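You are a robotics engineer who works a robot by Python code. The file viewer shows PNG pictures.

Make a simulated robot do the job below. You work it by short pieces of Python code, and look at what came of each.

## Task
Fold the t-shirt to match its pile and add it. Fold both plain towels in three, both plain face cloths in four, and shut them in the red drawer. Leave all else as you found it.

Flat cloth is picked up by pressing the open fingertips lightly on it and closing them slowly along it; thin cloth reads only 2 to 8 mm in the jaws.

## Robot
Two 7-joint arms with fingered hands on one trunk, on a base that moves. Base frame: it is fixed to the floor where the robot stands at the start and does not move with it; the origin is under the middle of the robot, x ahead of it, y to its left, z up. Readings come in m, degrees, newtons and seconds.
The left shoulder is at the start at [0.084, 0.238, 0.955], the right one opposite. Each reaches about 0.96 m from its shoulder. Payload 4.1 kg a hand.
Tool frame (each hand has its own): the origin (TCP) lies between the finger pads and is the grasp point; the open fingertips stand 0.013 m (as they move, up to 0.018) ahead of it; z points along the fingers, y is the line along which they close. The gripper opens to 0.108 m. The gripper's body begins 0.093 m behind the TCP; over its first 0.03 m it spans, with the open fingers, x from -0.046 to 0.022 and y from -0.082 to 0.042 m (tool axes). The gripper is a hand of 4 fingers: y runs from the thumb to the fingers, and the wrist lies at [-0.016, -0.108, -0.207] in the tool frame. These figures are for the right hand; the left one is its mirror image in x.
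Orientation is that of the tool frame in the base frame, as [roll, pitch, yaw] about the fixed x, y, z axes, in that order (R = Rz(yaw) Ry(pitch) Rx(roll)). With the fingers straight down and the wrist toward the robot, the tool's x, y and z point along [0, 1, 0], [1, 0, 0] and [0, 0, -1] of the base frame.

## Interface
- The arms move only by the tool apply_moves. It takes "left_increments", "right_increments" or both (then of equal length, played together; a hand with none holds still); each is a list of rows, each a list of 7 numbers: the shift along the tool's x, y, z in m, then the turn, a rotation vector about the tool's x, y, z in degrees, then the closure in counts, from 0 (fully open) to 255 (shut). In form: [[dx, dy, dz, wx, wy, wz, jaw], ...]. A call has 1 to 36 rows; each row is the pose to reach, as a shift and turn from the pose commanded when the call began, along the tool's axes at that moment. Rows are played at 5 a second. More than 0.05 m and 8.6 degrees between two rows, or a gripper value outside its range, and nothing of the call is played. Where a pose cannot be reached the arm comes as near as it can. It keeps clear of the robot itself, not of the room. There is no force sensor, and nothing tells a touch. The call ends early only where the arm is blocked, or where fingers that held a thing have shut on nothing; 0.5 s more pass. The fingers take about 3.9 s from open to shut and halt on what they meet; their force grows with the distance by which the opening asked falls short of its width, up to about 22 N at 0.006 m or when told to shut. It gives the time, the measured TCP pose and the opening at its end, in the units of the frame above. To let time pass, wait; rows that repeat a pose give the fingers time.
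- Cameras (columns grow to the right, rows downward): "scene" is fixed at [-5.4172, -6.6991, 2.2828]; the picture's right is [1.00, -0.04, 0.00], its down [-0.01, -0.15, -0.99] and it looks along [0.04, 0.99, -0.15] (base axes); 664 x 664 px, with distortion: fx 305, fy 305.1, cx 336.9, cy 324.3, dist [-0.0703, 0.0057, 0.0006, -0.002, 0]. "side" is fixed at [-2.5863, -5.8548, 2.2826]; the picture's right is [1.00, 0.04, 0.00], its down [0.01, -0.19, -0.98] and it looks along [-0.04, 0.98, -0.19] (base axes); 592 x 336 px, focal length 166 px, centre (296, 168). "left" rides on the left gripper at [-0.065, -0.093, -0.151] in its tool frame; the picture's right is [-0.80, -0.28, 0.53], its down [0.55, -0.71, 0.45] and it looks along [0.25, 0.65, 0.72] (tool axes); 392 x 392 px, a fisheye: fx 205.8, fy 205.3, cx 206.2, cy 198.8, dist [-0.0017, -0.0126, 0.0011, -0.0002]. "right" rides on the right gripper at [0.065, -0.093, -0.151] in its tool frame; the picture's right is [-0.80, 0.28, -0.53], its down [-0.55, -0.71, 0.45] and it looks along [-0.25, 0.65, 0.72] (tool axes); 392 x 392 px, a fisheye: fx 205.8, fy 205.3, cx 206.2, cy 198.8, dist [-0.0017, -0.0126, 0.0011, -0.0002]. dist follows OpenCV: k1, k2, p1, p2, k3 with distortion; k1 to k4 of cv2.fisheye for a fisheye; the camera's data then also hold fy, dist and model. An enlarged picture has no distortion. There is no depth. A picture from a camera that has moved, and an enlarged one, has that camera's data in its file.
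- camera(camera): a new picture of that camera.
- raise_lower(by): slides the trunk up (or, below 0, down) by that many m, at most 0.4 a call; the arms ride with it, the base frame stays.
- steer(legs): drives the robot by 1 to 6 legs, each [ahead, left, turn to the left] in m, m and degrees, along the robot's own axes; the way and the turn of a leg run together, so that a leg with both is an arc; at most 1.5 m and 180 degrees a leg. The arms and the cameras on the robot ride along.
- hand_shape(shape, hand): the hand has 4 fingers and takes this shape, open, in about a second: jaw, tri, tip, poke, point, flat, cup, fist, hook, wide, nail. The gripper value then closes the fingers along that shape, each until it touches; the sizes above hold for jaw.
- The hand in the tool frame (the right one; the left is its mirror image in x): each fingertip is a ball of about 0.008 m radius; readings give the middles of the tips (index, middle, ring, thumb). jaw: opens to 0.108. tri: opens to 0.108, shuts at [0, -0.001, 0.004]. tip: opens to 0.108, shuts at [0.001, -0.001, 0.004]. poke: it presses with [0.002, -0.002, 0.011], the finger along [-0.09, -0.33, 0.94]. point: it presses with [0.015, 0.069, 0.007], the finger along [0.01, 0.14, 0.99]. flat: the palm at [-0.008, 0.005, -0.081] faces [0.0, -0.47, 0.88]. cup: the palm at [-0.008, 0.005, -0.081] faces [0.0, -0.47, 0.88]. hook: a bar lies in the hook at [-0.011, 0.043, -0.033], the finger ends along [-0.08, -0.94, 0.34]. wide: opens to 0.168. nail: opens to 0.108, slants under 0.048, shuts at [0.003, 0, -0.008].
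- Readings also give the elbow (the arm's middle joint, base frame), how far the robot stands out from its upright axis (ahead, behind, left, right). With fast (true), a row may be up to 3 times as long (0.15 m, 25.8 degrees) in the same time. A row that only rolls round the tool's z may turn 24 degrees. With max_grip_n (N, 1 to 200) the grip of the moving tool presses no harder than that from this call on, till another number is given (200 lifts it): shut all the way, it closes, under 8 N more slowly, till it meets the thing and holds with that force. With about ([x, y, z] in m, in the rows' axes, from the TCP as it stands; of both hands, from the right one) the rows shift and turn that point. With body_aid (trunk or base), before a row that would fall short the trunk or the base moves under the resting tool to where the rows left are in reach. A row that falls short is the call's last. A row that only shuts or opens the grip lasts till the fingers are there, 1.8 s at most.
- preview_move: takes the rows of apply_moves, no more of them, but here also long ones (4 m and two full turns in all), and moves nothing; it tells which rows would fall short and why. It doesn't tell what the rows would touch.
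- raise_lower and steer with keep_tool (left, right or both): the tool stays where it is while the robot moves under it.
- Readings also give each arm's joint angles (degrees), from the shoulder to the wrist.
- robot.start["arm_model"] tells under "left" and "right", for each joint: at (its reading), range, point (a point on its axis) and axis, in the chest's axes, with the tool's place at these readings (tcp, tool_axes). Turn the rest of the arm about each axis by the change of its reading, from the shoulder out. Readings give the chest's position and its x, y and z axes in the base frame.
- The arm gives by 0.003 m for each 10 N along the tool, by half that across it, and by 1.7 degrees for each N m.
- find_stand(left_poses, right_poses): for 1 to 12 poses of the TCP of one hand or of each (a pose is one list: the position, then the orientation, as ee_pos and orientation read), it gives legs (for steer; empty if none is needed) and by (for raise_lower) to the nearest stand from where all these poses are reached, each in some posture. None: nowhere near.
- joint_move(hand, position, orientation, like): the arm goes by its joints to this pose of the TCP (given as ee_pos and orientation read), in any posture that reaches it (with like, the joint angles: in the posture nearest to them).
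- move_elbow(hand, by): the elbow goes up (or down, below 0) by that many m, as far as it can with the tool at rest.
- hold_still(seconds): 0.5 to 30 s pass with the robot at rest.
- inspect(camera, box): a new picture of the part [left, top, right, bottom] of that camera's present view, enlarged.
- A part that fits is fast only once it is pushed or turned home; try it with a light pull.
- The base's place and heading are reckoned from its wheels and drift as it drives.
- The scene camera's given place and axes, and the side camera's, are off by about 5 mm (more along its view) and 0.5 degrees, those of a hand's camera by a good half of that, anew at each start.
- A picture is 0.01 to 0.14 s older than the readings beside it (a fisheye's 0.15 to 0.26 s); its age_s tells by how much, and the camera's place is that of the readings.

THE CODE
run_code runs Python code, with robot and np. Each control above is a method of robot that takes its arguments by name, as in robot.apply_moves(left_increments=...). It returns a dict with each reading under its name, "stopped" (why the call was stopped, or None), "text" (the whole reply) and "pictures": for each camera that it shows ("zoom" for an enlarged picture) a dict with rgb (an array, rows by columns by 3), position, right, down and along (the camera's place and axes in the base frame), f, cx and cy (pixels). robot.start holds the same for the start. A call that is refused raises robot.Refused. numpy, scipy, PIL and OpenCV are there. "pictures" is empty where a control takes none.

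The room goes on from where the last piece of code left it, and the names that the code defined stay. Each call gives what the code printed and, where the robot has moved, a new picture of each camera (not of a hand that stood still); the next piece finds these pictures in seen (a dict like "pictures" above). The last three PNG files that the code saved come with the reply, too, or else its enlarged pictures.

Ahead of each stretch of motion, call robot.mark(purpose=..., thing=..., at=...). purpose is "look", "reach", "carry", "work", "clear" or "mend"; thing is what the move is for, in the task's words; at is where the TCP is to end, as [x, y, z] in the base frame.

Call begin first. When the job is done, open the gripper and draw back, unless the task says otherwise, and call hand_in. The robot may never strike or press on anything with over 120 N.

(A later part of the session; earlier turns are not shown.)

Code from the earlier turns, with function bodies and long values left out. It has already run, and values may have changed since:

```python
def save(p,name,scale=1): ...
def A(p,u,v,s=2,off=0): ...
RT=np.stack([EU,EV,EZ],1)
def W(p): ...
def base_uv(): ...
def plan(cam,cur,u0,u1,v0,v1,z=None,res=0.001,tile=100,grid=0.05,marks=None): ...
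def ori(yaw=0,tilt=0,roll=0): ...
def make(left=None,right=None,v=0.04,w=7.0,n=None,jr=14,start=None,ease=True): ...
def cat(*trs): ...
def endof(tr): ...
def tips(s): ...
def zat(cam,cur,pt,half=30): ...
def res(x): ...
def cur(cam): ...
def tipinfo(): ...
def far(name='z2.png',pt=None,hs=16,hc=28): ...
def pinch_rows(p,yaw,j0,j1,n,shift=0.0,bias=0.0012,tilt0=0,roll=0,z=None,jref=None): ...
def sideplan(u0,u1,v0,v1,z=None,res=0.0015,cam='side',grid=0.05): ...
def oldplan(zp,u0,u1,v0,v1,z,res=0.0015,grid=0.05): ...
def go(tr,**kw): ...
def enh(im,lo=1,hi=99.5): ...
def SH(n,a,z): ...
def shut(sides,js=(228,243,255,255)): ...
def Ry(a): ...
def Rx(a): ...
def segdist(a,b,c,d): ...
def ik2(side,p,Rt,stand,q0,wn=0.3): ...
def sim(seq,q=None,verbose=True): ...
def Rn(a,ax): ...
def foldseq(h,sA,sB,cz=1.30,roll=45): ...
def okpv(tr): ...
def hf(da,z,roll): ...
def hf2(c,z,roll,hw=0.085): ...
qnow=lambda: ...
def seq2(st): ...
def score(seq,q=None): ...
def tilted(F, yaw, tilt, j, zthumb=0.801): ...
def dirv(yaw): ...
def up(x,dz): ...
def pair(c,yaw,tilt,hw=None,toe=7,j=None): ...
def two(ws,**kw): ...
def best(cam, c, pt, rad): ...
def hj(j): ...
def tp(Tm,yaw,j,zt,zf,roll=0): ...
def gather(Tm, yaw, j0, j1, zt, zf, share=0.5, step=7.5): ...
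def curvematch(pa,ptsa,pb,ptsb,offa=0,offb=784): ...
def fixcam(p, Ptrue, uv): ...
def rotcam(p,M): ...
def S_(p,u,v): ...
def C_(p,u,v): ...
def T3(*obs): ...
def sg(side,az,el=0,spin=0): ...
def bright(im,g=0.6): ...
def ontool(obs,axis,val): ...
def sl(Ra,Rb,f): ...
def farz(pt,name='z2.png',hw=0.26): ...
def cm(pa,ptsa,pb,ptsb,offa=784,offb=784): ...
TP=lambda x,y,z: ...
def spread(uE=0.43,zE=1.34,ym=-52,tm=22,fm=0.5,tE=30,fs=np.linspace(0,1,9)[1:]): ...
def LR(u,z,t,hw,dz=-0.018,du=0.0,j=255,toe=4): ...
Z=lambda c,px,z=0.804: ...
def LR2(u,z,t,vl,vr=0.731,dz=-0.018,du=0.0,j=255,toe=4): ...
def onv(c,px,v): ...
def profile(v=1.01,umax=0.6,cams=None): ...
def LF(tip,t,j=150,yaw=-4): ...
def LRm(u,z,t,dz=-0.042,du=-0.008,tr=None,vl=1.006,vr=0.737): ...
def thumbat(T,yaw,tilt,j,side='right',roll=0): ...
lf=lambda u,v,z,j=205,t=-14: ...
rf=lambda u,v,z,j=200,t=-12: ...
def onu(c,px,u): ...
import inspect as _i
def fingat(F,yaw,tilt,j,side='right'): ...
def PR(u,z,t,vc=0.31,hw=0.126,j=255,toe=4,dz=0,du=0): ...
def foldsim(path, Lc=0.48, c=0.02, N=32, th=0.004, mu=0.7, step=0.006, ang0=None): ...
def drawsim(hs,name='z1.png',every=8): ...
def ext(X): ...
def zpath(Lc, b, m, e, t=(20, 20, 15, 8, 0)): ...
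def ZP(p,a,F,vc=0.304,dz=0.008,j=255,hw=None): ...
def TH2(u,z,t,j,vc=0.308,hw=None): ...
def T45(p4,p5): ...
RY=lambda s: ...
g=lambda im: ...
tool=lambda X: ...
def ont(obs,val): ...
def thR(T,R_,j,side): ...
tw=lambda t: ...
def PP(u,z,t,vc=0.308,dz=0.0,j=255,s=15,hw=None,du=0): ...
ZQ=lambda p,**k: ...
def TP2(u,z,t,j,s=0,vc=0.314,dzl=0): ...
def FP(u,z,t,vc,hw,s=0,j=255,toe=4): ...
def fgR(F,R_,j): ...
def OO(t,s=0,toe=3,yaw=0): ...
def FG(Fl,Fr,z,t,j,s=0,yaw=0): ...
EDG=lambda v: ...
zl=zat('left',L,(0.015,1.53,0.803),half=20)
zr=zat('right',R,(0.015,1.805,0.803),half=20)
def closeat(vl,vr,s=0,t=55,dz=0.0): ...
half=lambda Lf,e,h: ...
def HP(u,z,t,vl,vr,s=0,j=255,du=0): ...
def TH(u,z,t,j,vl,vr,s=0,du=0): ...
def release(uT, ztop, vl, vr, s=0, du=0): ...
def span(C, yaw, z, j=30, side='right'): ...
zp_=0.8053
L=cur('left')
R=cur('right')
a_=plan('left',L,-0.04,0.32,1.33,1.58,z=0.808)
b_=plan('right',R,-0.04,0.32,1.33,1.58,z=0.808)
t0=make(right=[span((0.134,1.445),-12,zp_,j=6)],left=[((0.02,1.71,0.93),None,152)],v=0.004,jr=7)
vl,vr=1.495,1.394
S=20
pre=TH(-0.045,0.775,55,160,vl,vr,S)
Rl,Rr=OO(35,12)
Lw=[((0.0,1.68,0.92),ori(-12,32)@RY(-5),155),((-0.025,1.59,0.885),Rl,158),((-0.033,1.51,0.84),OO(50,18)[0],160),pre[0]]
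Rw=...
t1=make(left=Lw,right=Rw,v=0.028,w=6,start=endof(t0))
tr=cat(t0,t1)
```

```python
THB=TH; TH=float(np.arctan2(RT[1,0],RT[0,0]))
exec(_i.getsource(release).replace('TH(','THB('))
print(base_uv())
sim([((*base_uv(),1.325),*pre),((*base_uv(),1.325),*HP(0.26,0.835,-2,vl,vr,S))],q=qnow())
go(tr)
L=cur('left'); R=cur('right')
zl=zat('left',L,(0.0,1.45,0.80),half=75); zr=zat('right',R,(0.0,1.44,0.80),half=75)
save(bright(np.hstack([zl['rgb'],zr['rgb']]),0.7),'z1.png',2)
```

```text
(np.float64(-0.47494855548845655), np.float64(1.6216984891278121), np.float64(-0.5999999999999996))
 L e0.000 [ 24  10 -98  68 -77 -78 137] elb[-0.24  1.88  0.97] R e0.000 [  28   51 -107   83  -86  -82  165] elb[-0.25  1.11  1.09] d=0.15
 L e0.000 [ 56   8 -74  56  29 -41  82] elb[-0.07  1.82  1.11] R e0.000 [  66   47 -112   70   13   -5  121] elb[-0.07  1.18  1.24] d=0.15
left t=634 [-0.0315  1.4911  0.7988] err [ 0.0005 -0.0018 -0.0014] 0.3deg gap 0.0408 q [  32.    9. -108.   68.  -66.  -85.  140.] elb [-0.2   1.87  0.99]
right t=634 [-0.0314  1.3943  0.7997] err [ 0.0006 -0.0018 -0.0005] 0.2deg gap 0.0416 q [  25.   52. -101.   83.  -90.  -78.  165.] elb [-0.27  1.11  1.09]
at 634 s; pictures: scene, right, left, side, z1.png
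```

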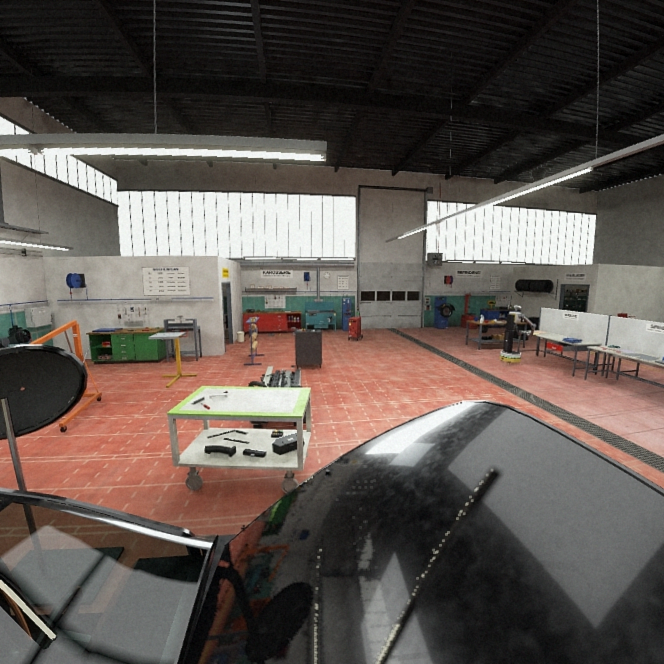

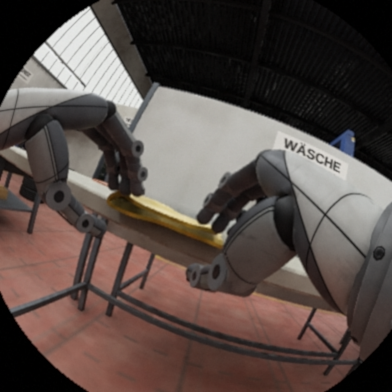

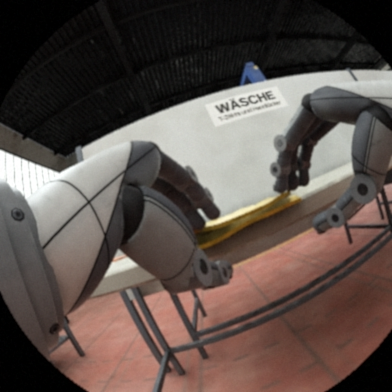

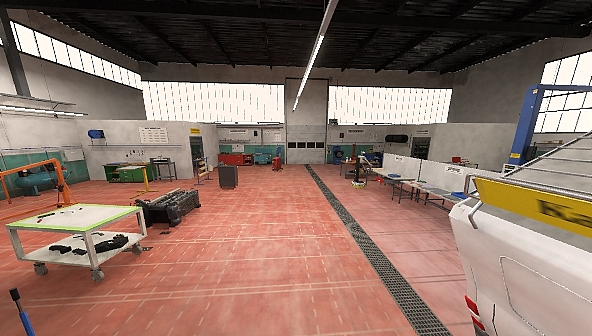

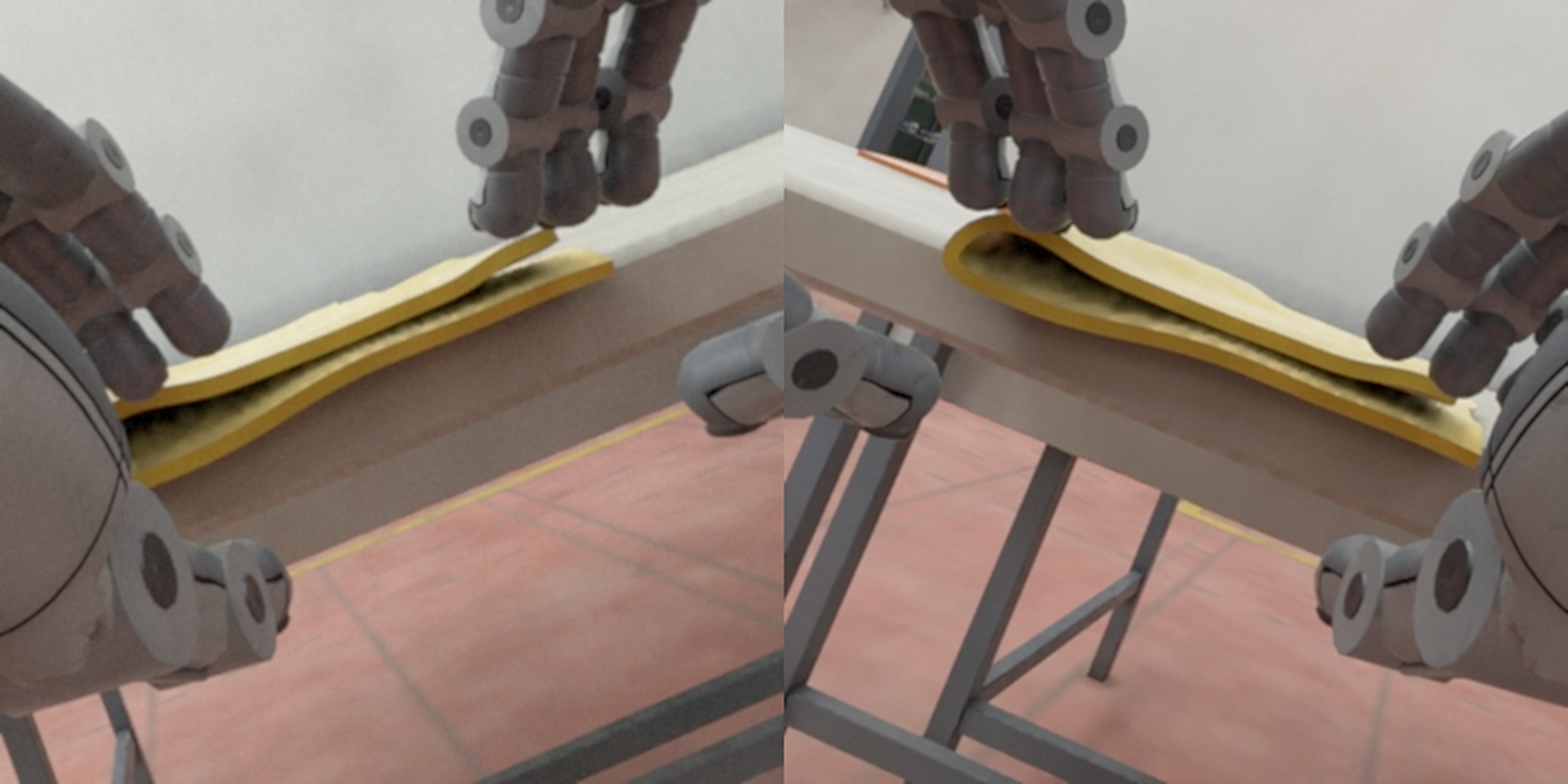

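```python
tool=lambda X:''
print('top right corner',T3(A(zl,554,236),A(zr,1453,396,off=784)))
print('bottom right corner',T3(A(zl,612,268),A(zr,1481,457,off=784)))
print('bottom edge'); cm(zl,[(140,477),(230,432),(340,372),(480,320),(560,287)],zr,[(950,262),(985,288),(1070,320),(1200,350),(1320,395),(1481,457)],offa=0,offb=784)
print('top edge'); cm(zl,[(130,407),(220,385),(330,340),(440,298),(510,255)],zr,[(970,230),(1020,228),(1090,265),(1200,315),(1320,355),(1453,396)],offa=0,offb=784)
print('fold side',[onu(*A(zr,943,258,off=784),u) for u in (-0.015,-0.005)])
print(tips('left'),tips('right'))
```

```text
top right corner (array([0.007, 1.385, 0.81 ]), [0.001, 0.001])
bottom right corner (array([0.011, 1.373, 0.798]), [0.0018, 0.0018])
bottom edge
(140, 477) [1059.  316.] [0.061 1.51  0.787] [0.0, 0.0] 
(230, 432) [982. 286.] [-0.042  1.485  0.799] [0.0, 0.0] 
(340, 372) [959. 269.] [-0.083  1.468  0.806] [0.0, 0.0] 
(480, 320) [995. 292.] [-0.102  1.452  0.807] [0.0, 0.0] 
(560, 287) [987. 289.] [-0.115  1.447  0.808] [0.0002, 0.0002] 
top edge
(130, 407) [1004.  229.] [-0.009  1.503  0.81 ] [0.0, 0.0] 
(220, 385) [1187.  309.] [0.073 1.476 0.803] [0.0, 0.0] 
(330, 340) [1199.  314.] [-0.001  1.452  0.807] [0.0004, 0.0004] 
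(440, 298) [970. 230.] [-0.105  1.457  0.812] [0.001, 0.001] 
(510, 255) [1189.  310.] [-0.076  1.434  0.812] [0.0001, 0.0001] 
fold side [array([-0.015,  1.51 ,  0.799]), array([-0.005,  1.516,  0.797])]
[[-0.0153  1.4816  0.8207]
 [-0.0087  1.4976  0.8175]
 [-0.0053  1.5164  0.8174]
 [-0.0443  1.4928  0.7737]] [[-0.0155  1.4051  0.8213]
 [-0.0089  1.3874  0.8182]
 [-0.0061  1.3698  0.8179]
 [-0.0445  1.3924  0.7749]]
at 634 s; pictures: none, as the robot has not moved
```

```python
vl,vr=1.494,1.402
t1=two([FG((0.012,vl),(0.012,vr),0.829,52,160,S),FG((0.033,vl),(0.035,vr),0.826,50,160,S)],v=0.012)
t2=two([FG((0.034,vl),(0.036,vr),0.8148,50,160,S)],v=0.005,start=endof(t1))
t3=two([FG((0.024,vl),(0.025,vr),0.8146,52,168,S)],v=0.005,start=endof(t2))
go(cat(cat(t1,t2),t3)); tipinfo()
L=cur('left'); R=cur('right')
zl=zat('left',L,(0.0,1.45,0.80),half=75); zr=zat('right',R,(0.0,1.44,0.80),half=75)
save(bright(np.hstack([zl['rgb'],zr['rgb']]),0.7),'z1.png',2)
```

```text
left t=636 [0.0055 1.4939 0.7969] err [ 0.0006 -0.0025  0.0008] 0.2deg gap 0.0369 q [  34.   10. -106.   68.  -63.  -80.  141.] elb [-0.19  1.88  1.  ]
right t=636 [0.0059 1.3982 0.7959] err [ 0.0001 -0.0015 -0.0002] 0.2deg gap 0.0359 q [  28.   51. -101.   81.  -86.  -73.  167.] elb [-0.25  1.11  1.1 ]
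left tips z [0.8096 0.8065 0.8048 0.766 ] tool [ 0.0272  0.0048  0.0288  0.0052  0.0274 -0.0001 -0.0269  0.0023]
right tips z [0.8085 0.8044 0.8031 0.7643] tool [ 0.0262  0.0037  0.0268  0.0044  0.0265  0.0003 -0.0273  0.0031]
at 636 s; pictures: scene, right, left, side, z1.png
```

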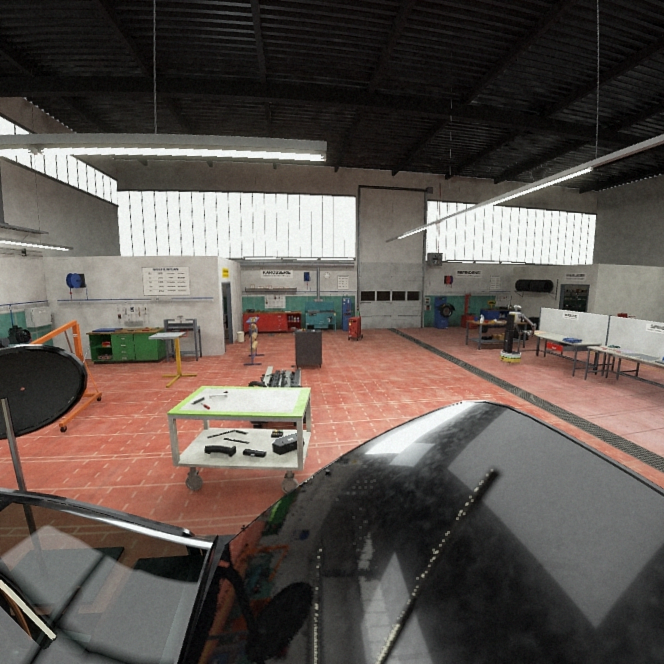

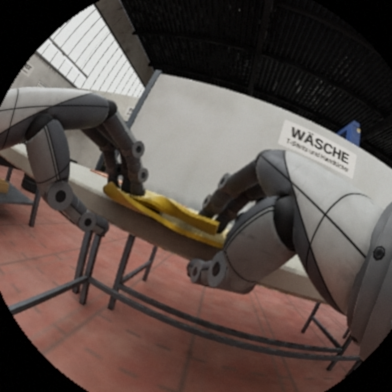

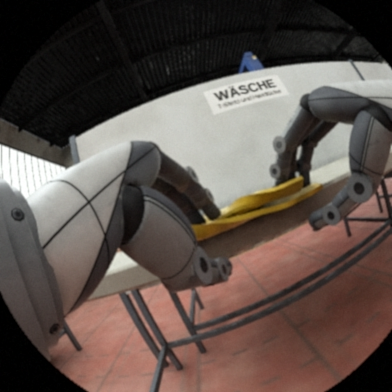

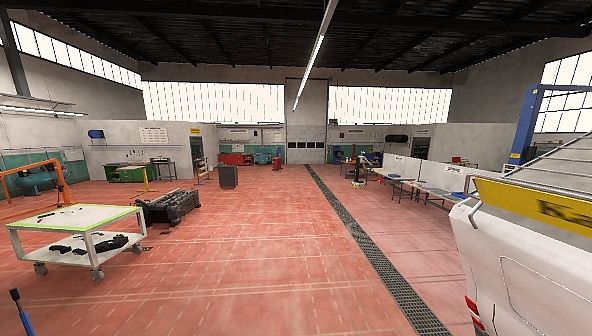

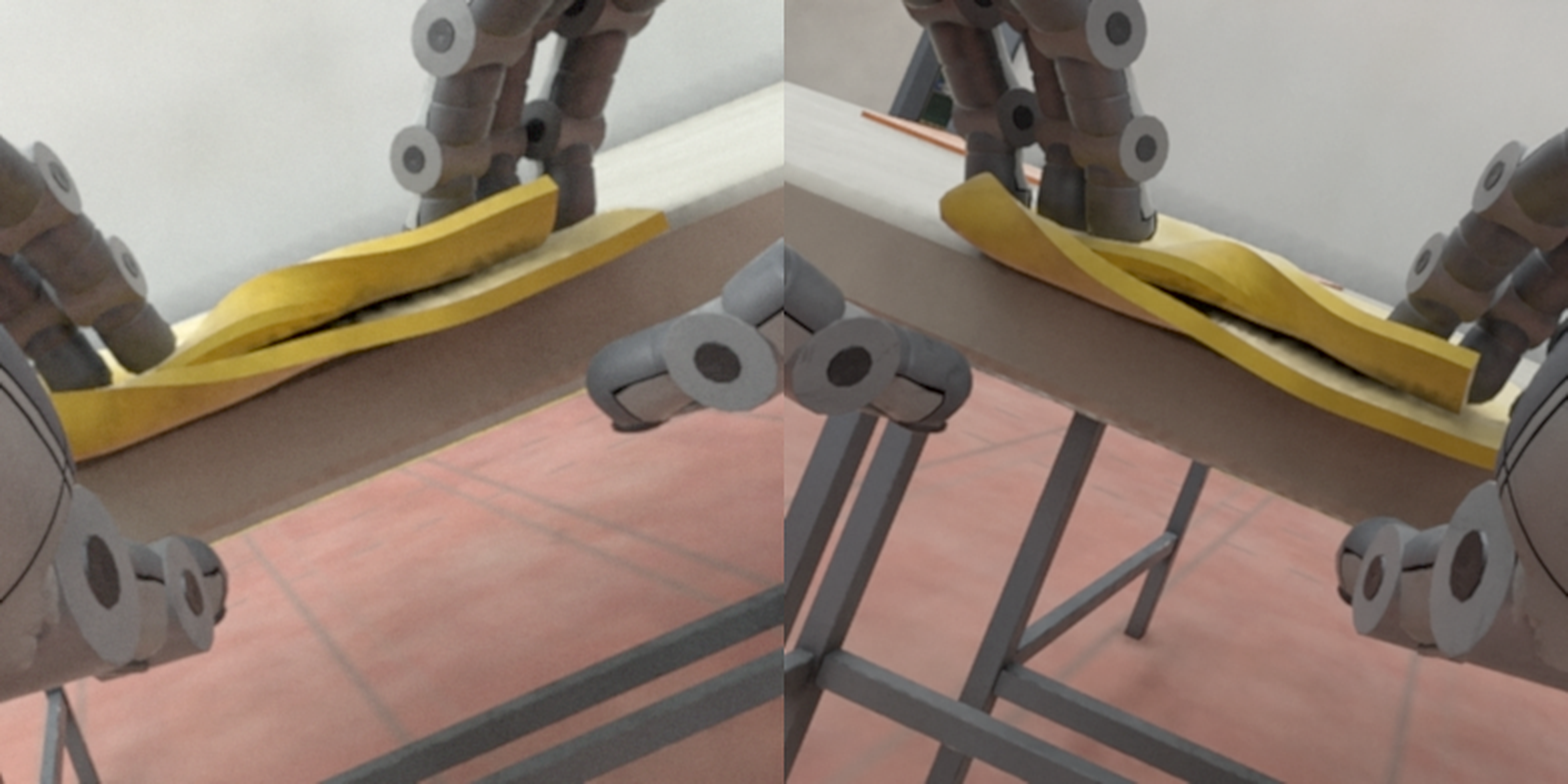

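```python
print(T3(A(zl,553,185),A(zr,1478,357,off=784)),onv(*A(zl,665,218),1.372),onv(*A(zr,942,208,off=784),1.515))
def close2(ul,ur,vl,vr,s,dz,t=55):
    ws=[FG((ul+0.004,vl),(ur+0.004,vr),0.812+dz,t,205,s),FG((ul+0.002,vl),(ur+0.002,vr),0.8145+dz,t,230,s),FG((ul,vl),(ur,vr),0.8155+dz,t,255,s)]
    tr=two(ws,v=0.004,jr=11,ease=False); return {s_:x+[x[-1]]*3 for s_,x in tr.items()}
go(close2(0.011,0.0195,vl,vr,S,0.0035),max_grip_n=8); tipinfo()
L=cur('left'); R=cur('right')
zl=zat('left',L,(0.0,1.45,0.81),half=75); zr=zat('right',R,(0.0,1.44,0.81),half=75)
save(bright(np.hstack([zl['rgb'],zr['rgb']]),0.7),'z1.png',2)
```

```text
(array([-0.003,  1.393,  0.818]), [0.0008, 0.0008]) [-0.002  1.372  0.802] [0.008 1.515 0.806]
left t=639 [0.0038 1.4934 0.8142] err [ 0.0004 -0.0024 -0.0004] 0.1deg gap 0.0 q [  35.   10. -107.   70.  -64.  -83.  140.] elb [-0.18  1.88  1.01]
right t=639 [0.0124 1.3992 0.8138] err [ 0.0004 -0.001  -0.0008] 0.4deg gap 0.0 q [  28.   52. -100.   82.  -88.  -74.  166.] elb [-0.25  1.11  1.1 ]
left tips z [0.8076 0.8069 0.8019 0.7912] tool [ 0.0028  0.0048  0.0071  0.0056  0.0022  0.0009 -0.0154  0.0043]
right tips z [0.8107 0.8078 0.8014 0.7944] tool [ 0.0081  0.0065  0.0086  0.006   0.0009 -0.0006 -0.0108  0.0048]
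at 639 s; pictures: scene, right, left, side, z1.png
```

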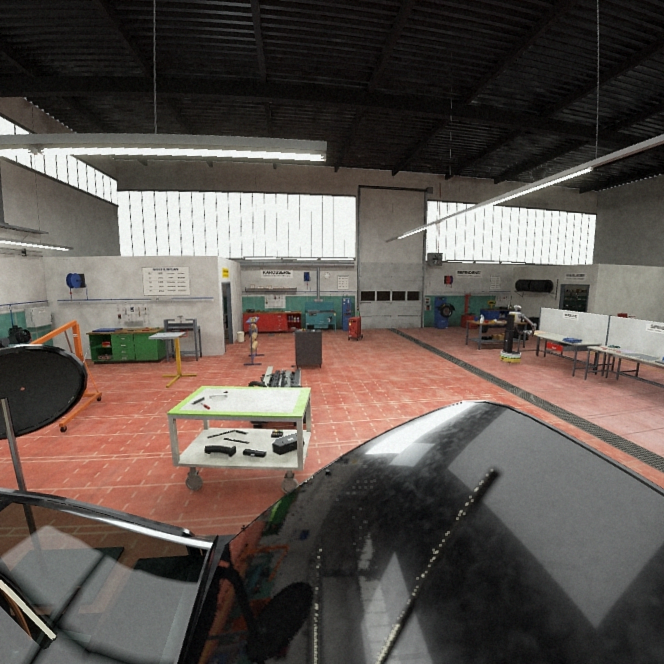

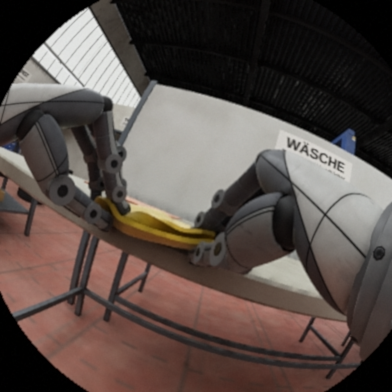

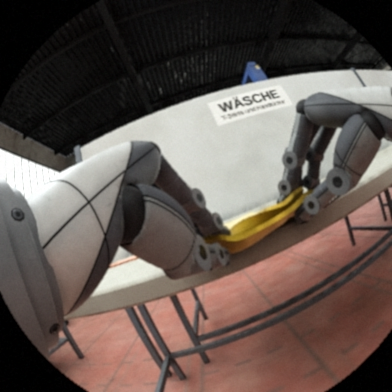

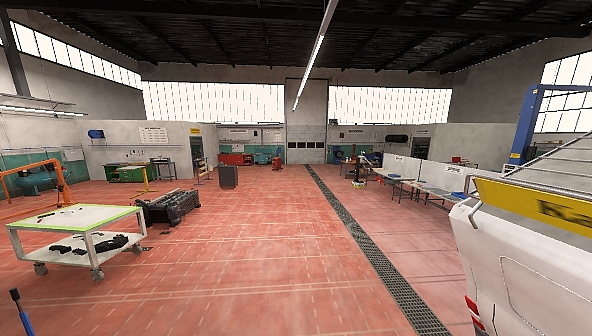

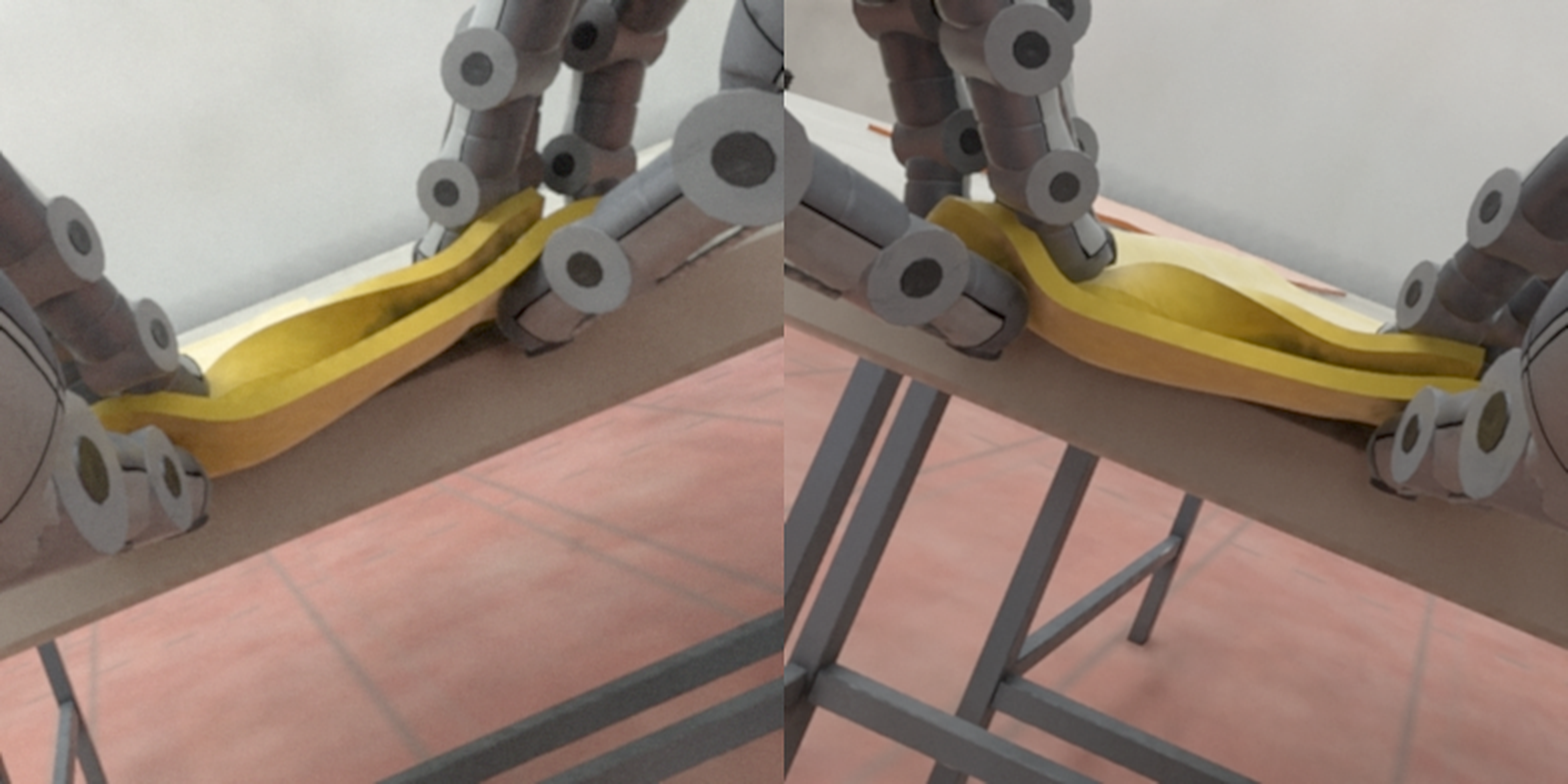

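```python
robot.mark(purpose='work',thing='yellow face cloth',at=[float(x) for x in W((0.24,1.447,0.84))])
vl,vr=1.496,1.399; u0=0.008
tr=two([HP(u0+x,0.803+z,t,vl,vr,S,du=d) for x,z,t,d in [(0.008,0.045,49,-0.008),(0.05,0.088,37,-0.005),(0.122,0.11,21,0),(0.176,0.09,9,0),(0.203,0.068,3,0)]],v=0.018,w=5)
go(tr)
L=cur('left'); R=cur('right')
a_=plan('left',L,0.06,0.34,1.33,1.57,z=0.808); b_=plan('right',R,0.06,0.34,1.33,1.57,z=0.808)
save(np.hstack([a_,b_]),'z1.png',2.5); cs,cc=farz((0.18,1.44,0.83),hw=0.16)
```

```text
left t=643 [0.2115 1.4936 0.871 ] err [ 0.0005 -0.0024  0.    ] 0.4deg gap 0.0 q [ 60.  18. -87.  77.  17. -48. 105.] elb [-0.05  1.88  1.14]
right t=643 [0.2122 1.3979 0.8706] err [ 0.0012 -0.0011 -0.0004] 0.6deg gap 0.0 q [  66.   56. -111.   84.  -17.  -12.  146.] elb [-0.11  1.14  1.27]
at 643 s; pictures: scene, right, left, side, z1.png, z2.png
```

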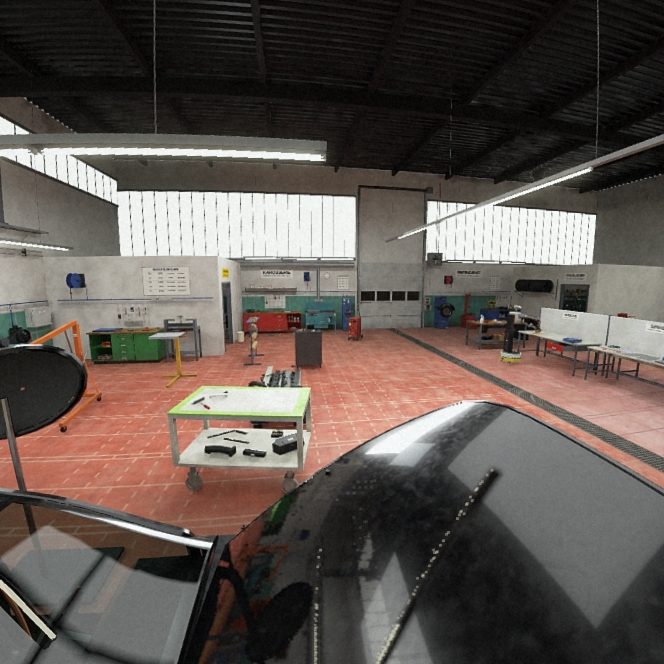

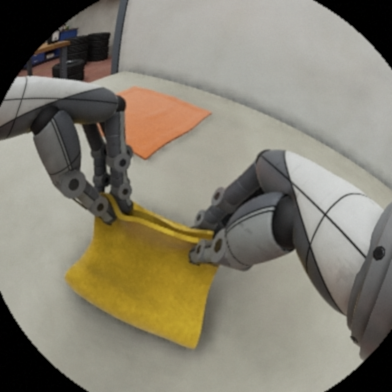

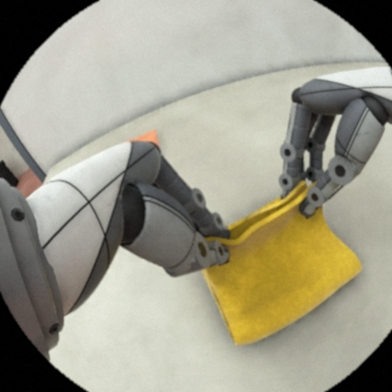

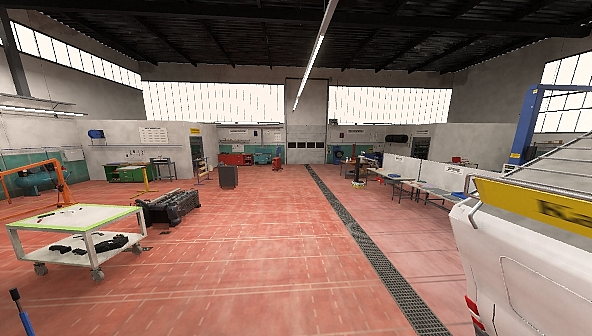

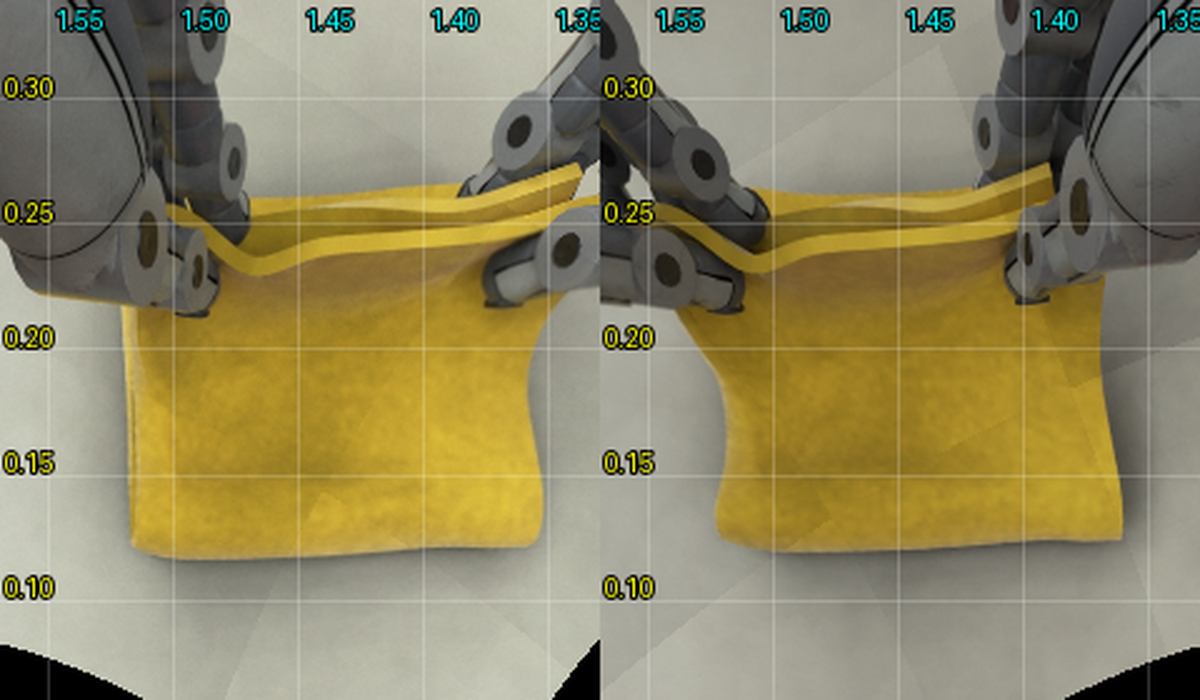

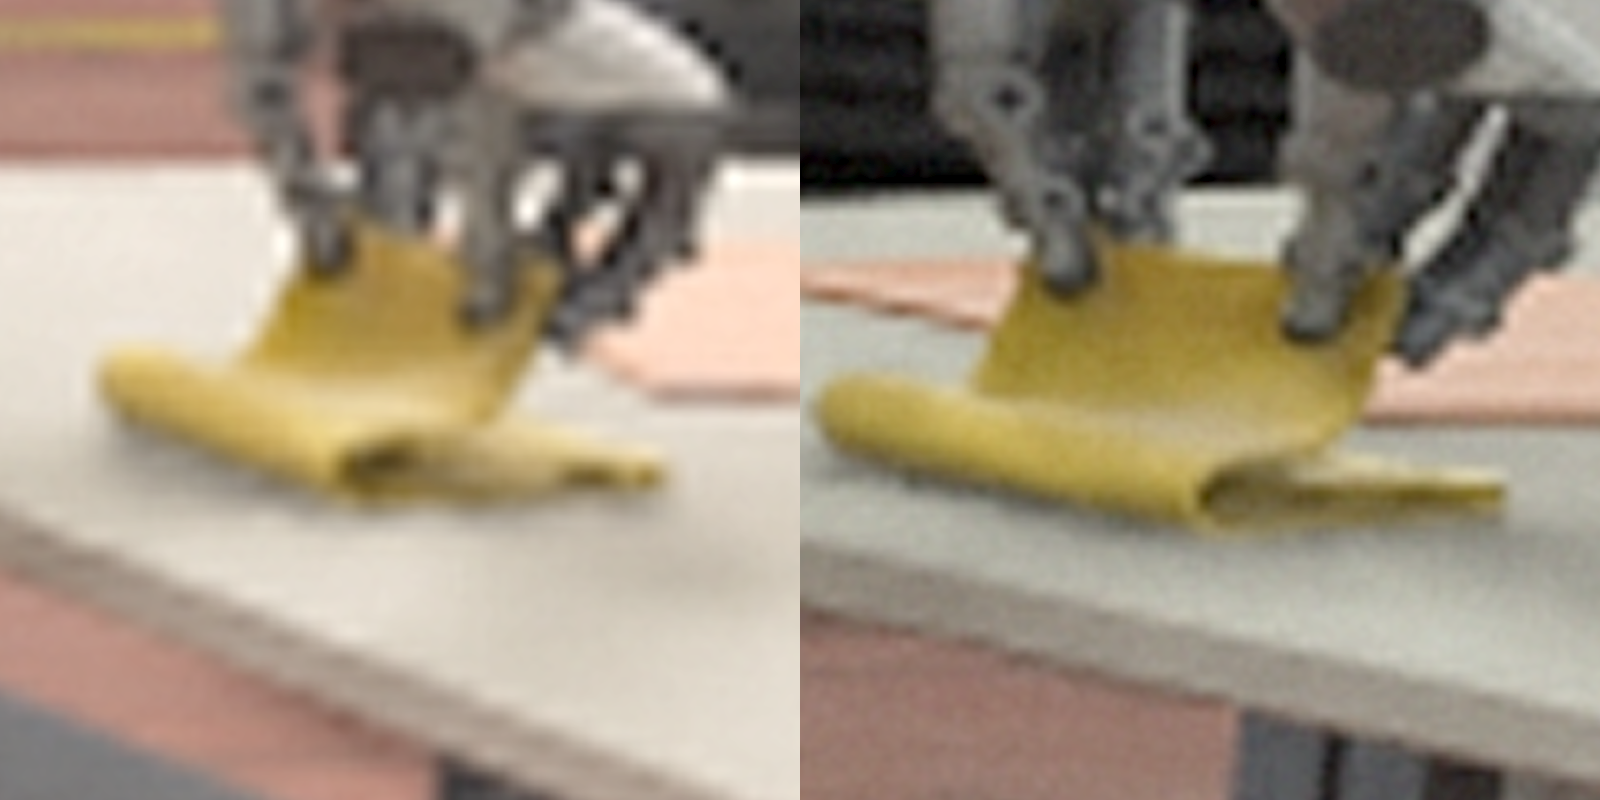

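```python
go(release(0.240,0.818,vl,vr,S)); tipinfo()
L=cur('left'); R=cur('right')
zl=zat('left',L,(0.22,1.45,0.82),half=90); zr=zat('right',R,(0.22,1.44,0.82),half=90)
save(np.hstack([zl['rgb'],zr['rgb']]),'z1.png',2); cs,cc=farz((0.19,1.44,0.83),hw=0.16)
```

```text
left t=647 [0.2446 1.4906 0.8356] err [ 0.0005 -0.0026 -0.0008] 0.2deg gap 0.0429 q [ 53.  12. -84.  61.  -5. -39. 113.] elb [-0.08  1.85  1.1 ]
right t=647 [0.2453 1.4006 0.8359] err [ 0.0012 -0.0012 -0.0005] 0.2deg gap 0.0434 q [ 46.  49. -83.  72. -32. -12. 136.] elb [-0.15  1.15  1.16]
left tips z [0.8334 0.8277 0.8245 0.8156] tool [ 0.0271  0.0043  0.028   0.0044  0.028   0.0014 -0.0309  0.0032]
right tips z [0.8349 0.828  0.826  0.8162] tool [ 0.028   0.0036  0.0278  0.0042  0.0283  0.0003 -0.0303  0.0031]
at 647 s; pictures: scene, right, left, side, z1.png, z2.png
```

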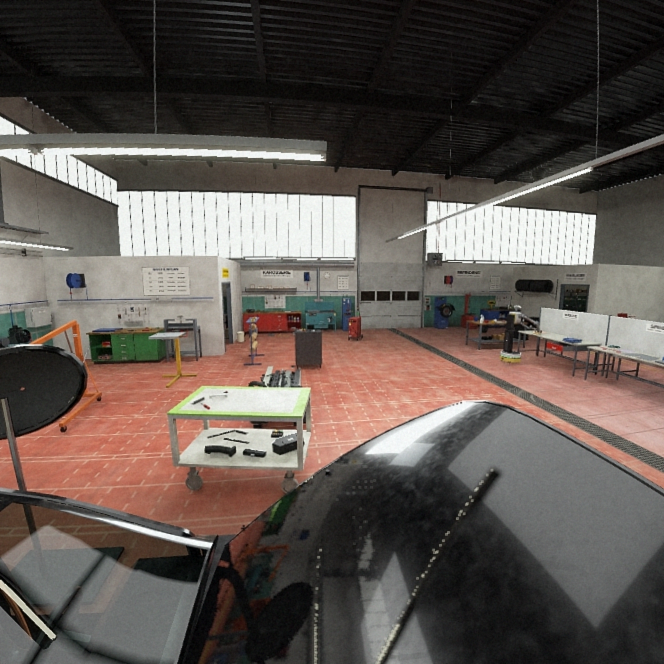

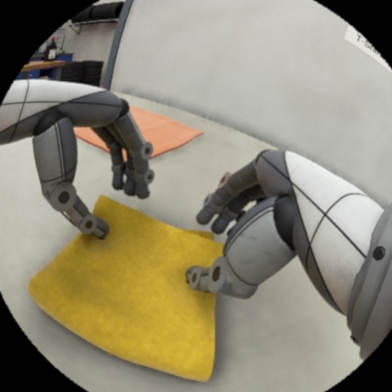

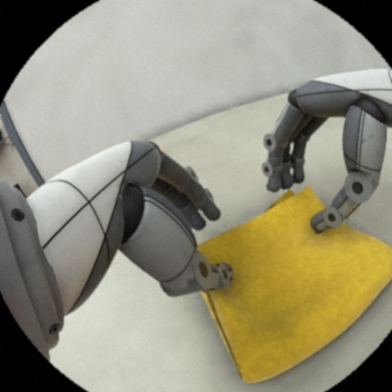

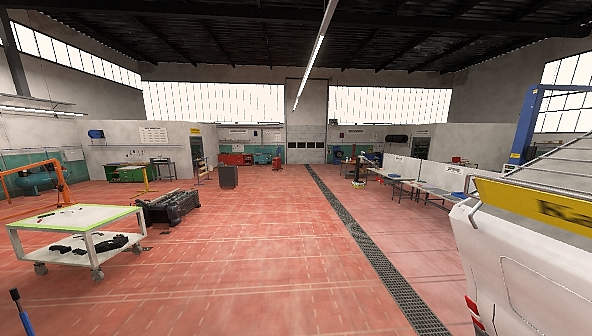

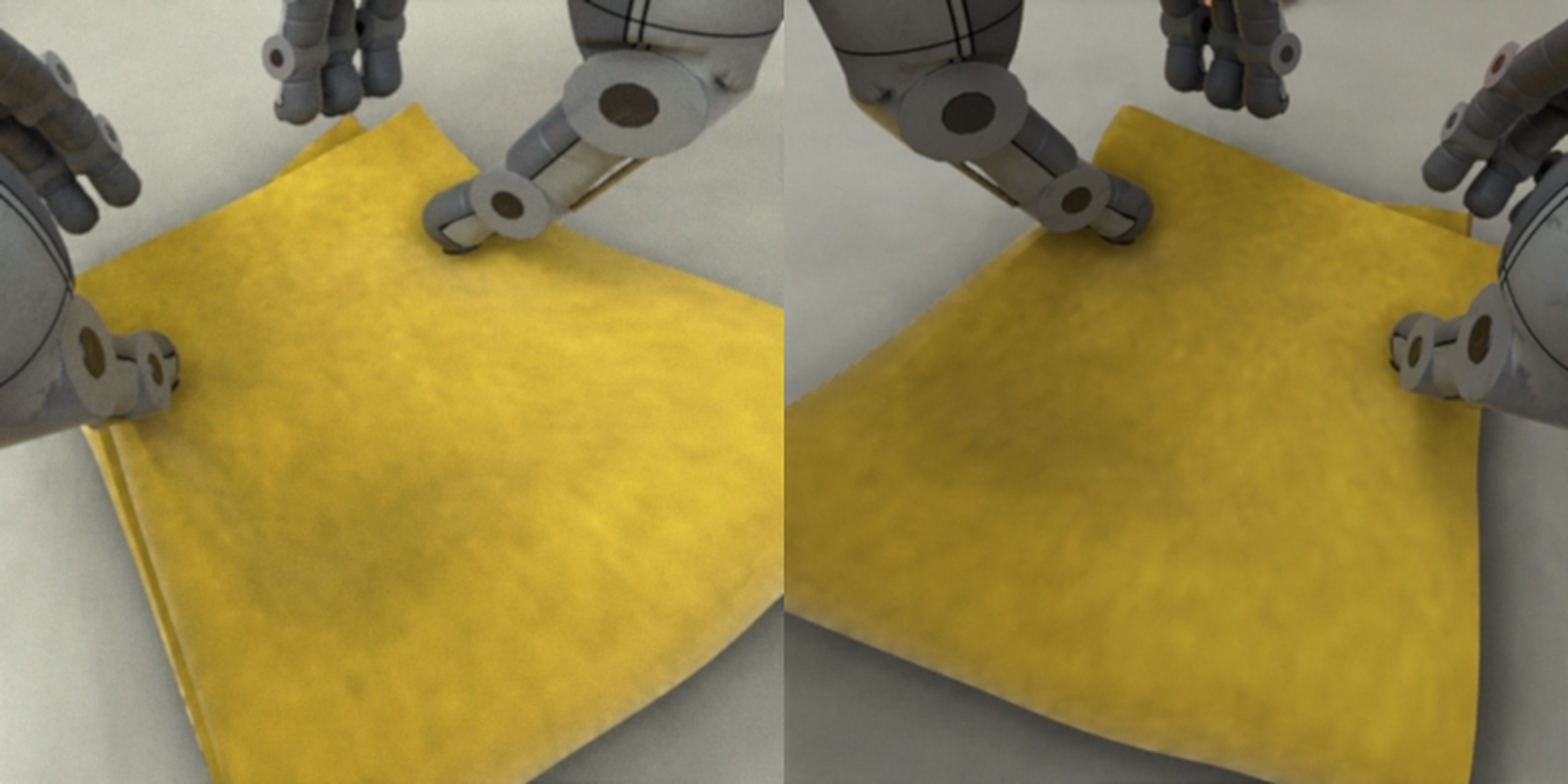

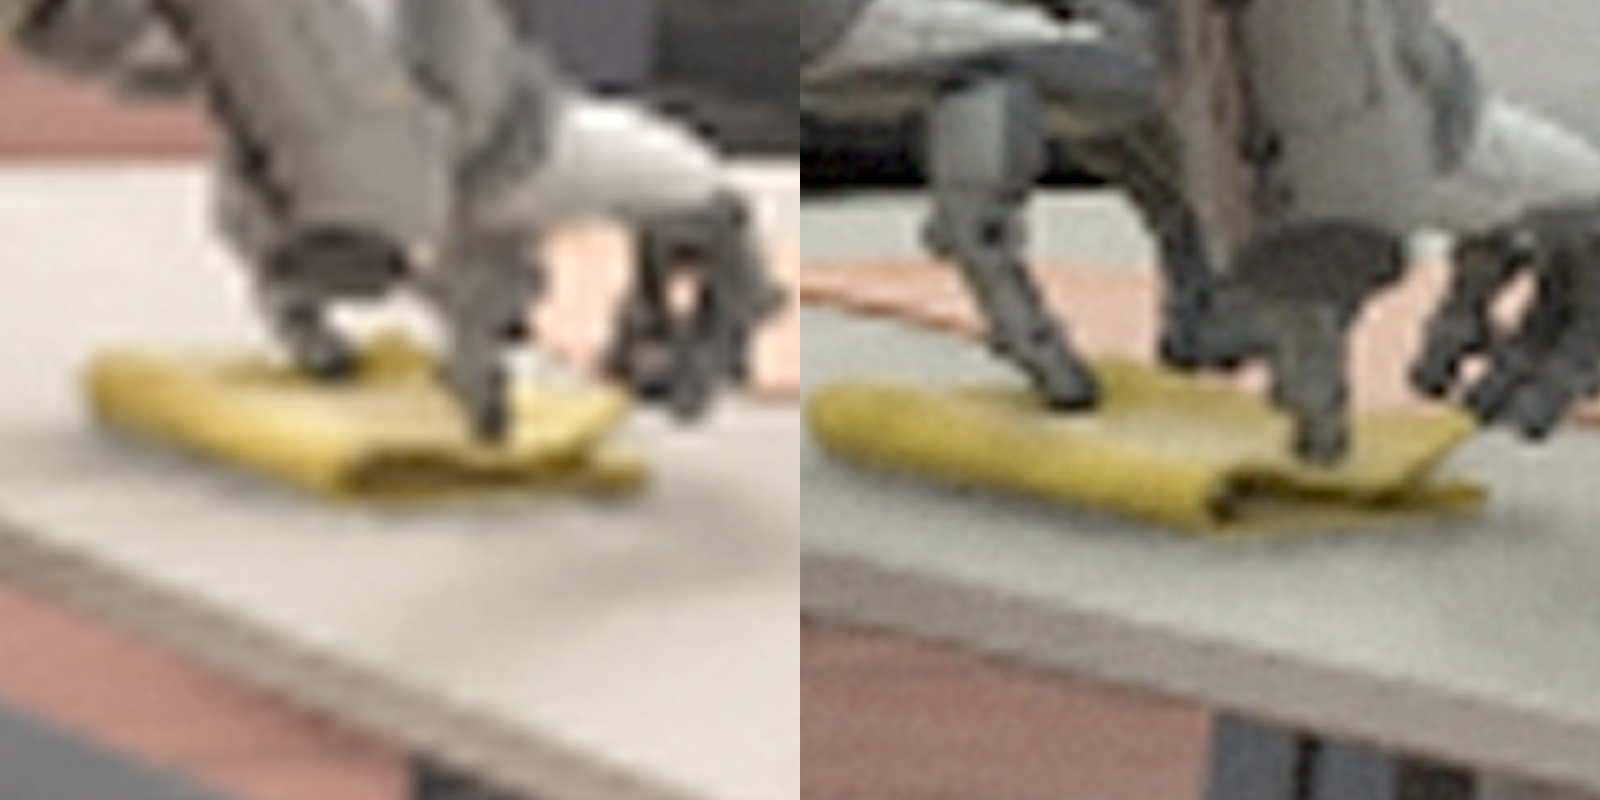

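```python
robot.mark(purpose='reach',thing='orange face cloth',at=[float(x) for x in W((0.36,1.684,0.815))])
Fl,Fr=(0.418,1.807),(0.395,1.560)
t1=two([THB(0.217,0.86,14,155,1.50,1.395,17),FG((0.32,1.66),(0.31,1.46),0.91,6,120,6),FG((0.405,1.795),(0.385,1.553),0.86,0,85,0,yaw=-4),FG(Fl,Fr,0.828,-2,75,0,yaw=-5)],v=0.032)
t2=two([FG(Fl,Fr,0.8098,-2,75,0,yaw=-5)],v=0.005,start=endof(t1))
print(okpv(cat(t1,t2)))
if okpv(cat(t1,t2))[0]:
    go(t1)
    L=cur('left'); R=cur('right')
    a_=plan('left',L,0.30,0.55,1.50,1.88,z=0.804); b_=plan('right',R,0.30,0.55,1.50,1.88,z=0.804)
    save(np.hstack([a_,b_]),'z1.png',2); cs,cc=farz((0.19,1.44,0.83),hw=0.16)
```

```text
(True, 'every row is in reach\nleft ')
left t=651 [0.3757 1.8131 0.8327] err [ 0.0033 -0.0003 -0.0009] 0.3deg gap 0.0746 q [ 67.  24. -98.  40.  70. -26.  44.] elb [-0.03  1.91  1.2 ]
right t=651 [0.352  1.5628 0.8327] err [ 0.003   0.0012 -0.0009] 0.5deg gap 0.0749 q [  76.   10. -120.   40.   70.  -30.   78.] elb [-0.03  1.42  1.21]
at 651 s; pictures: scene, right, left, side, z1.png, z2.png
```

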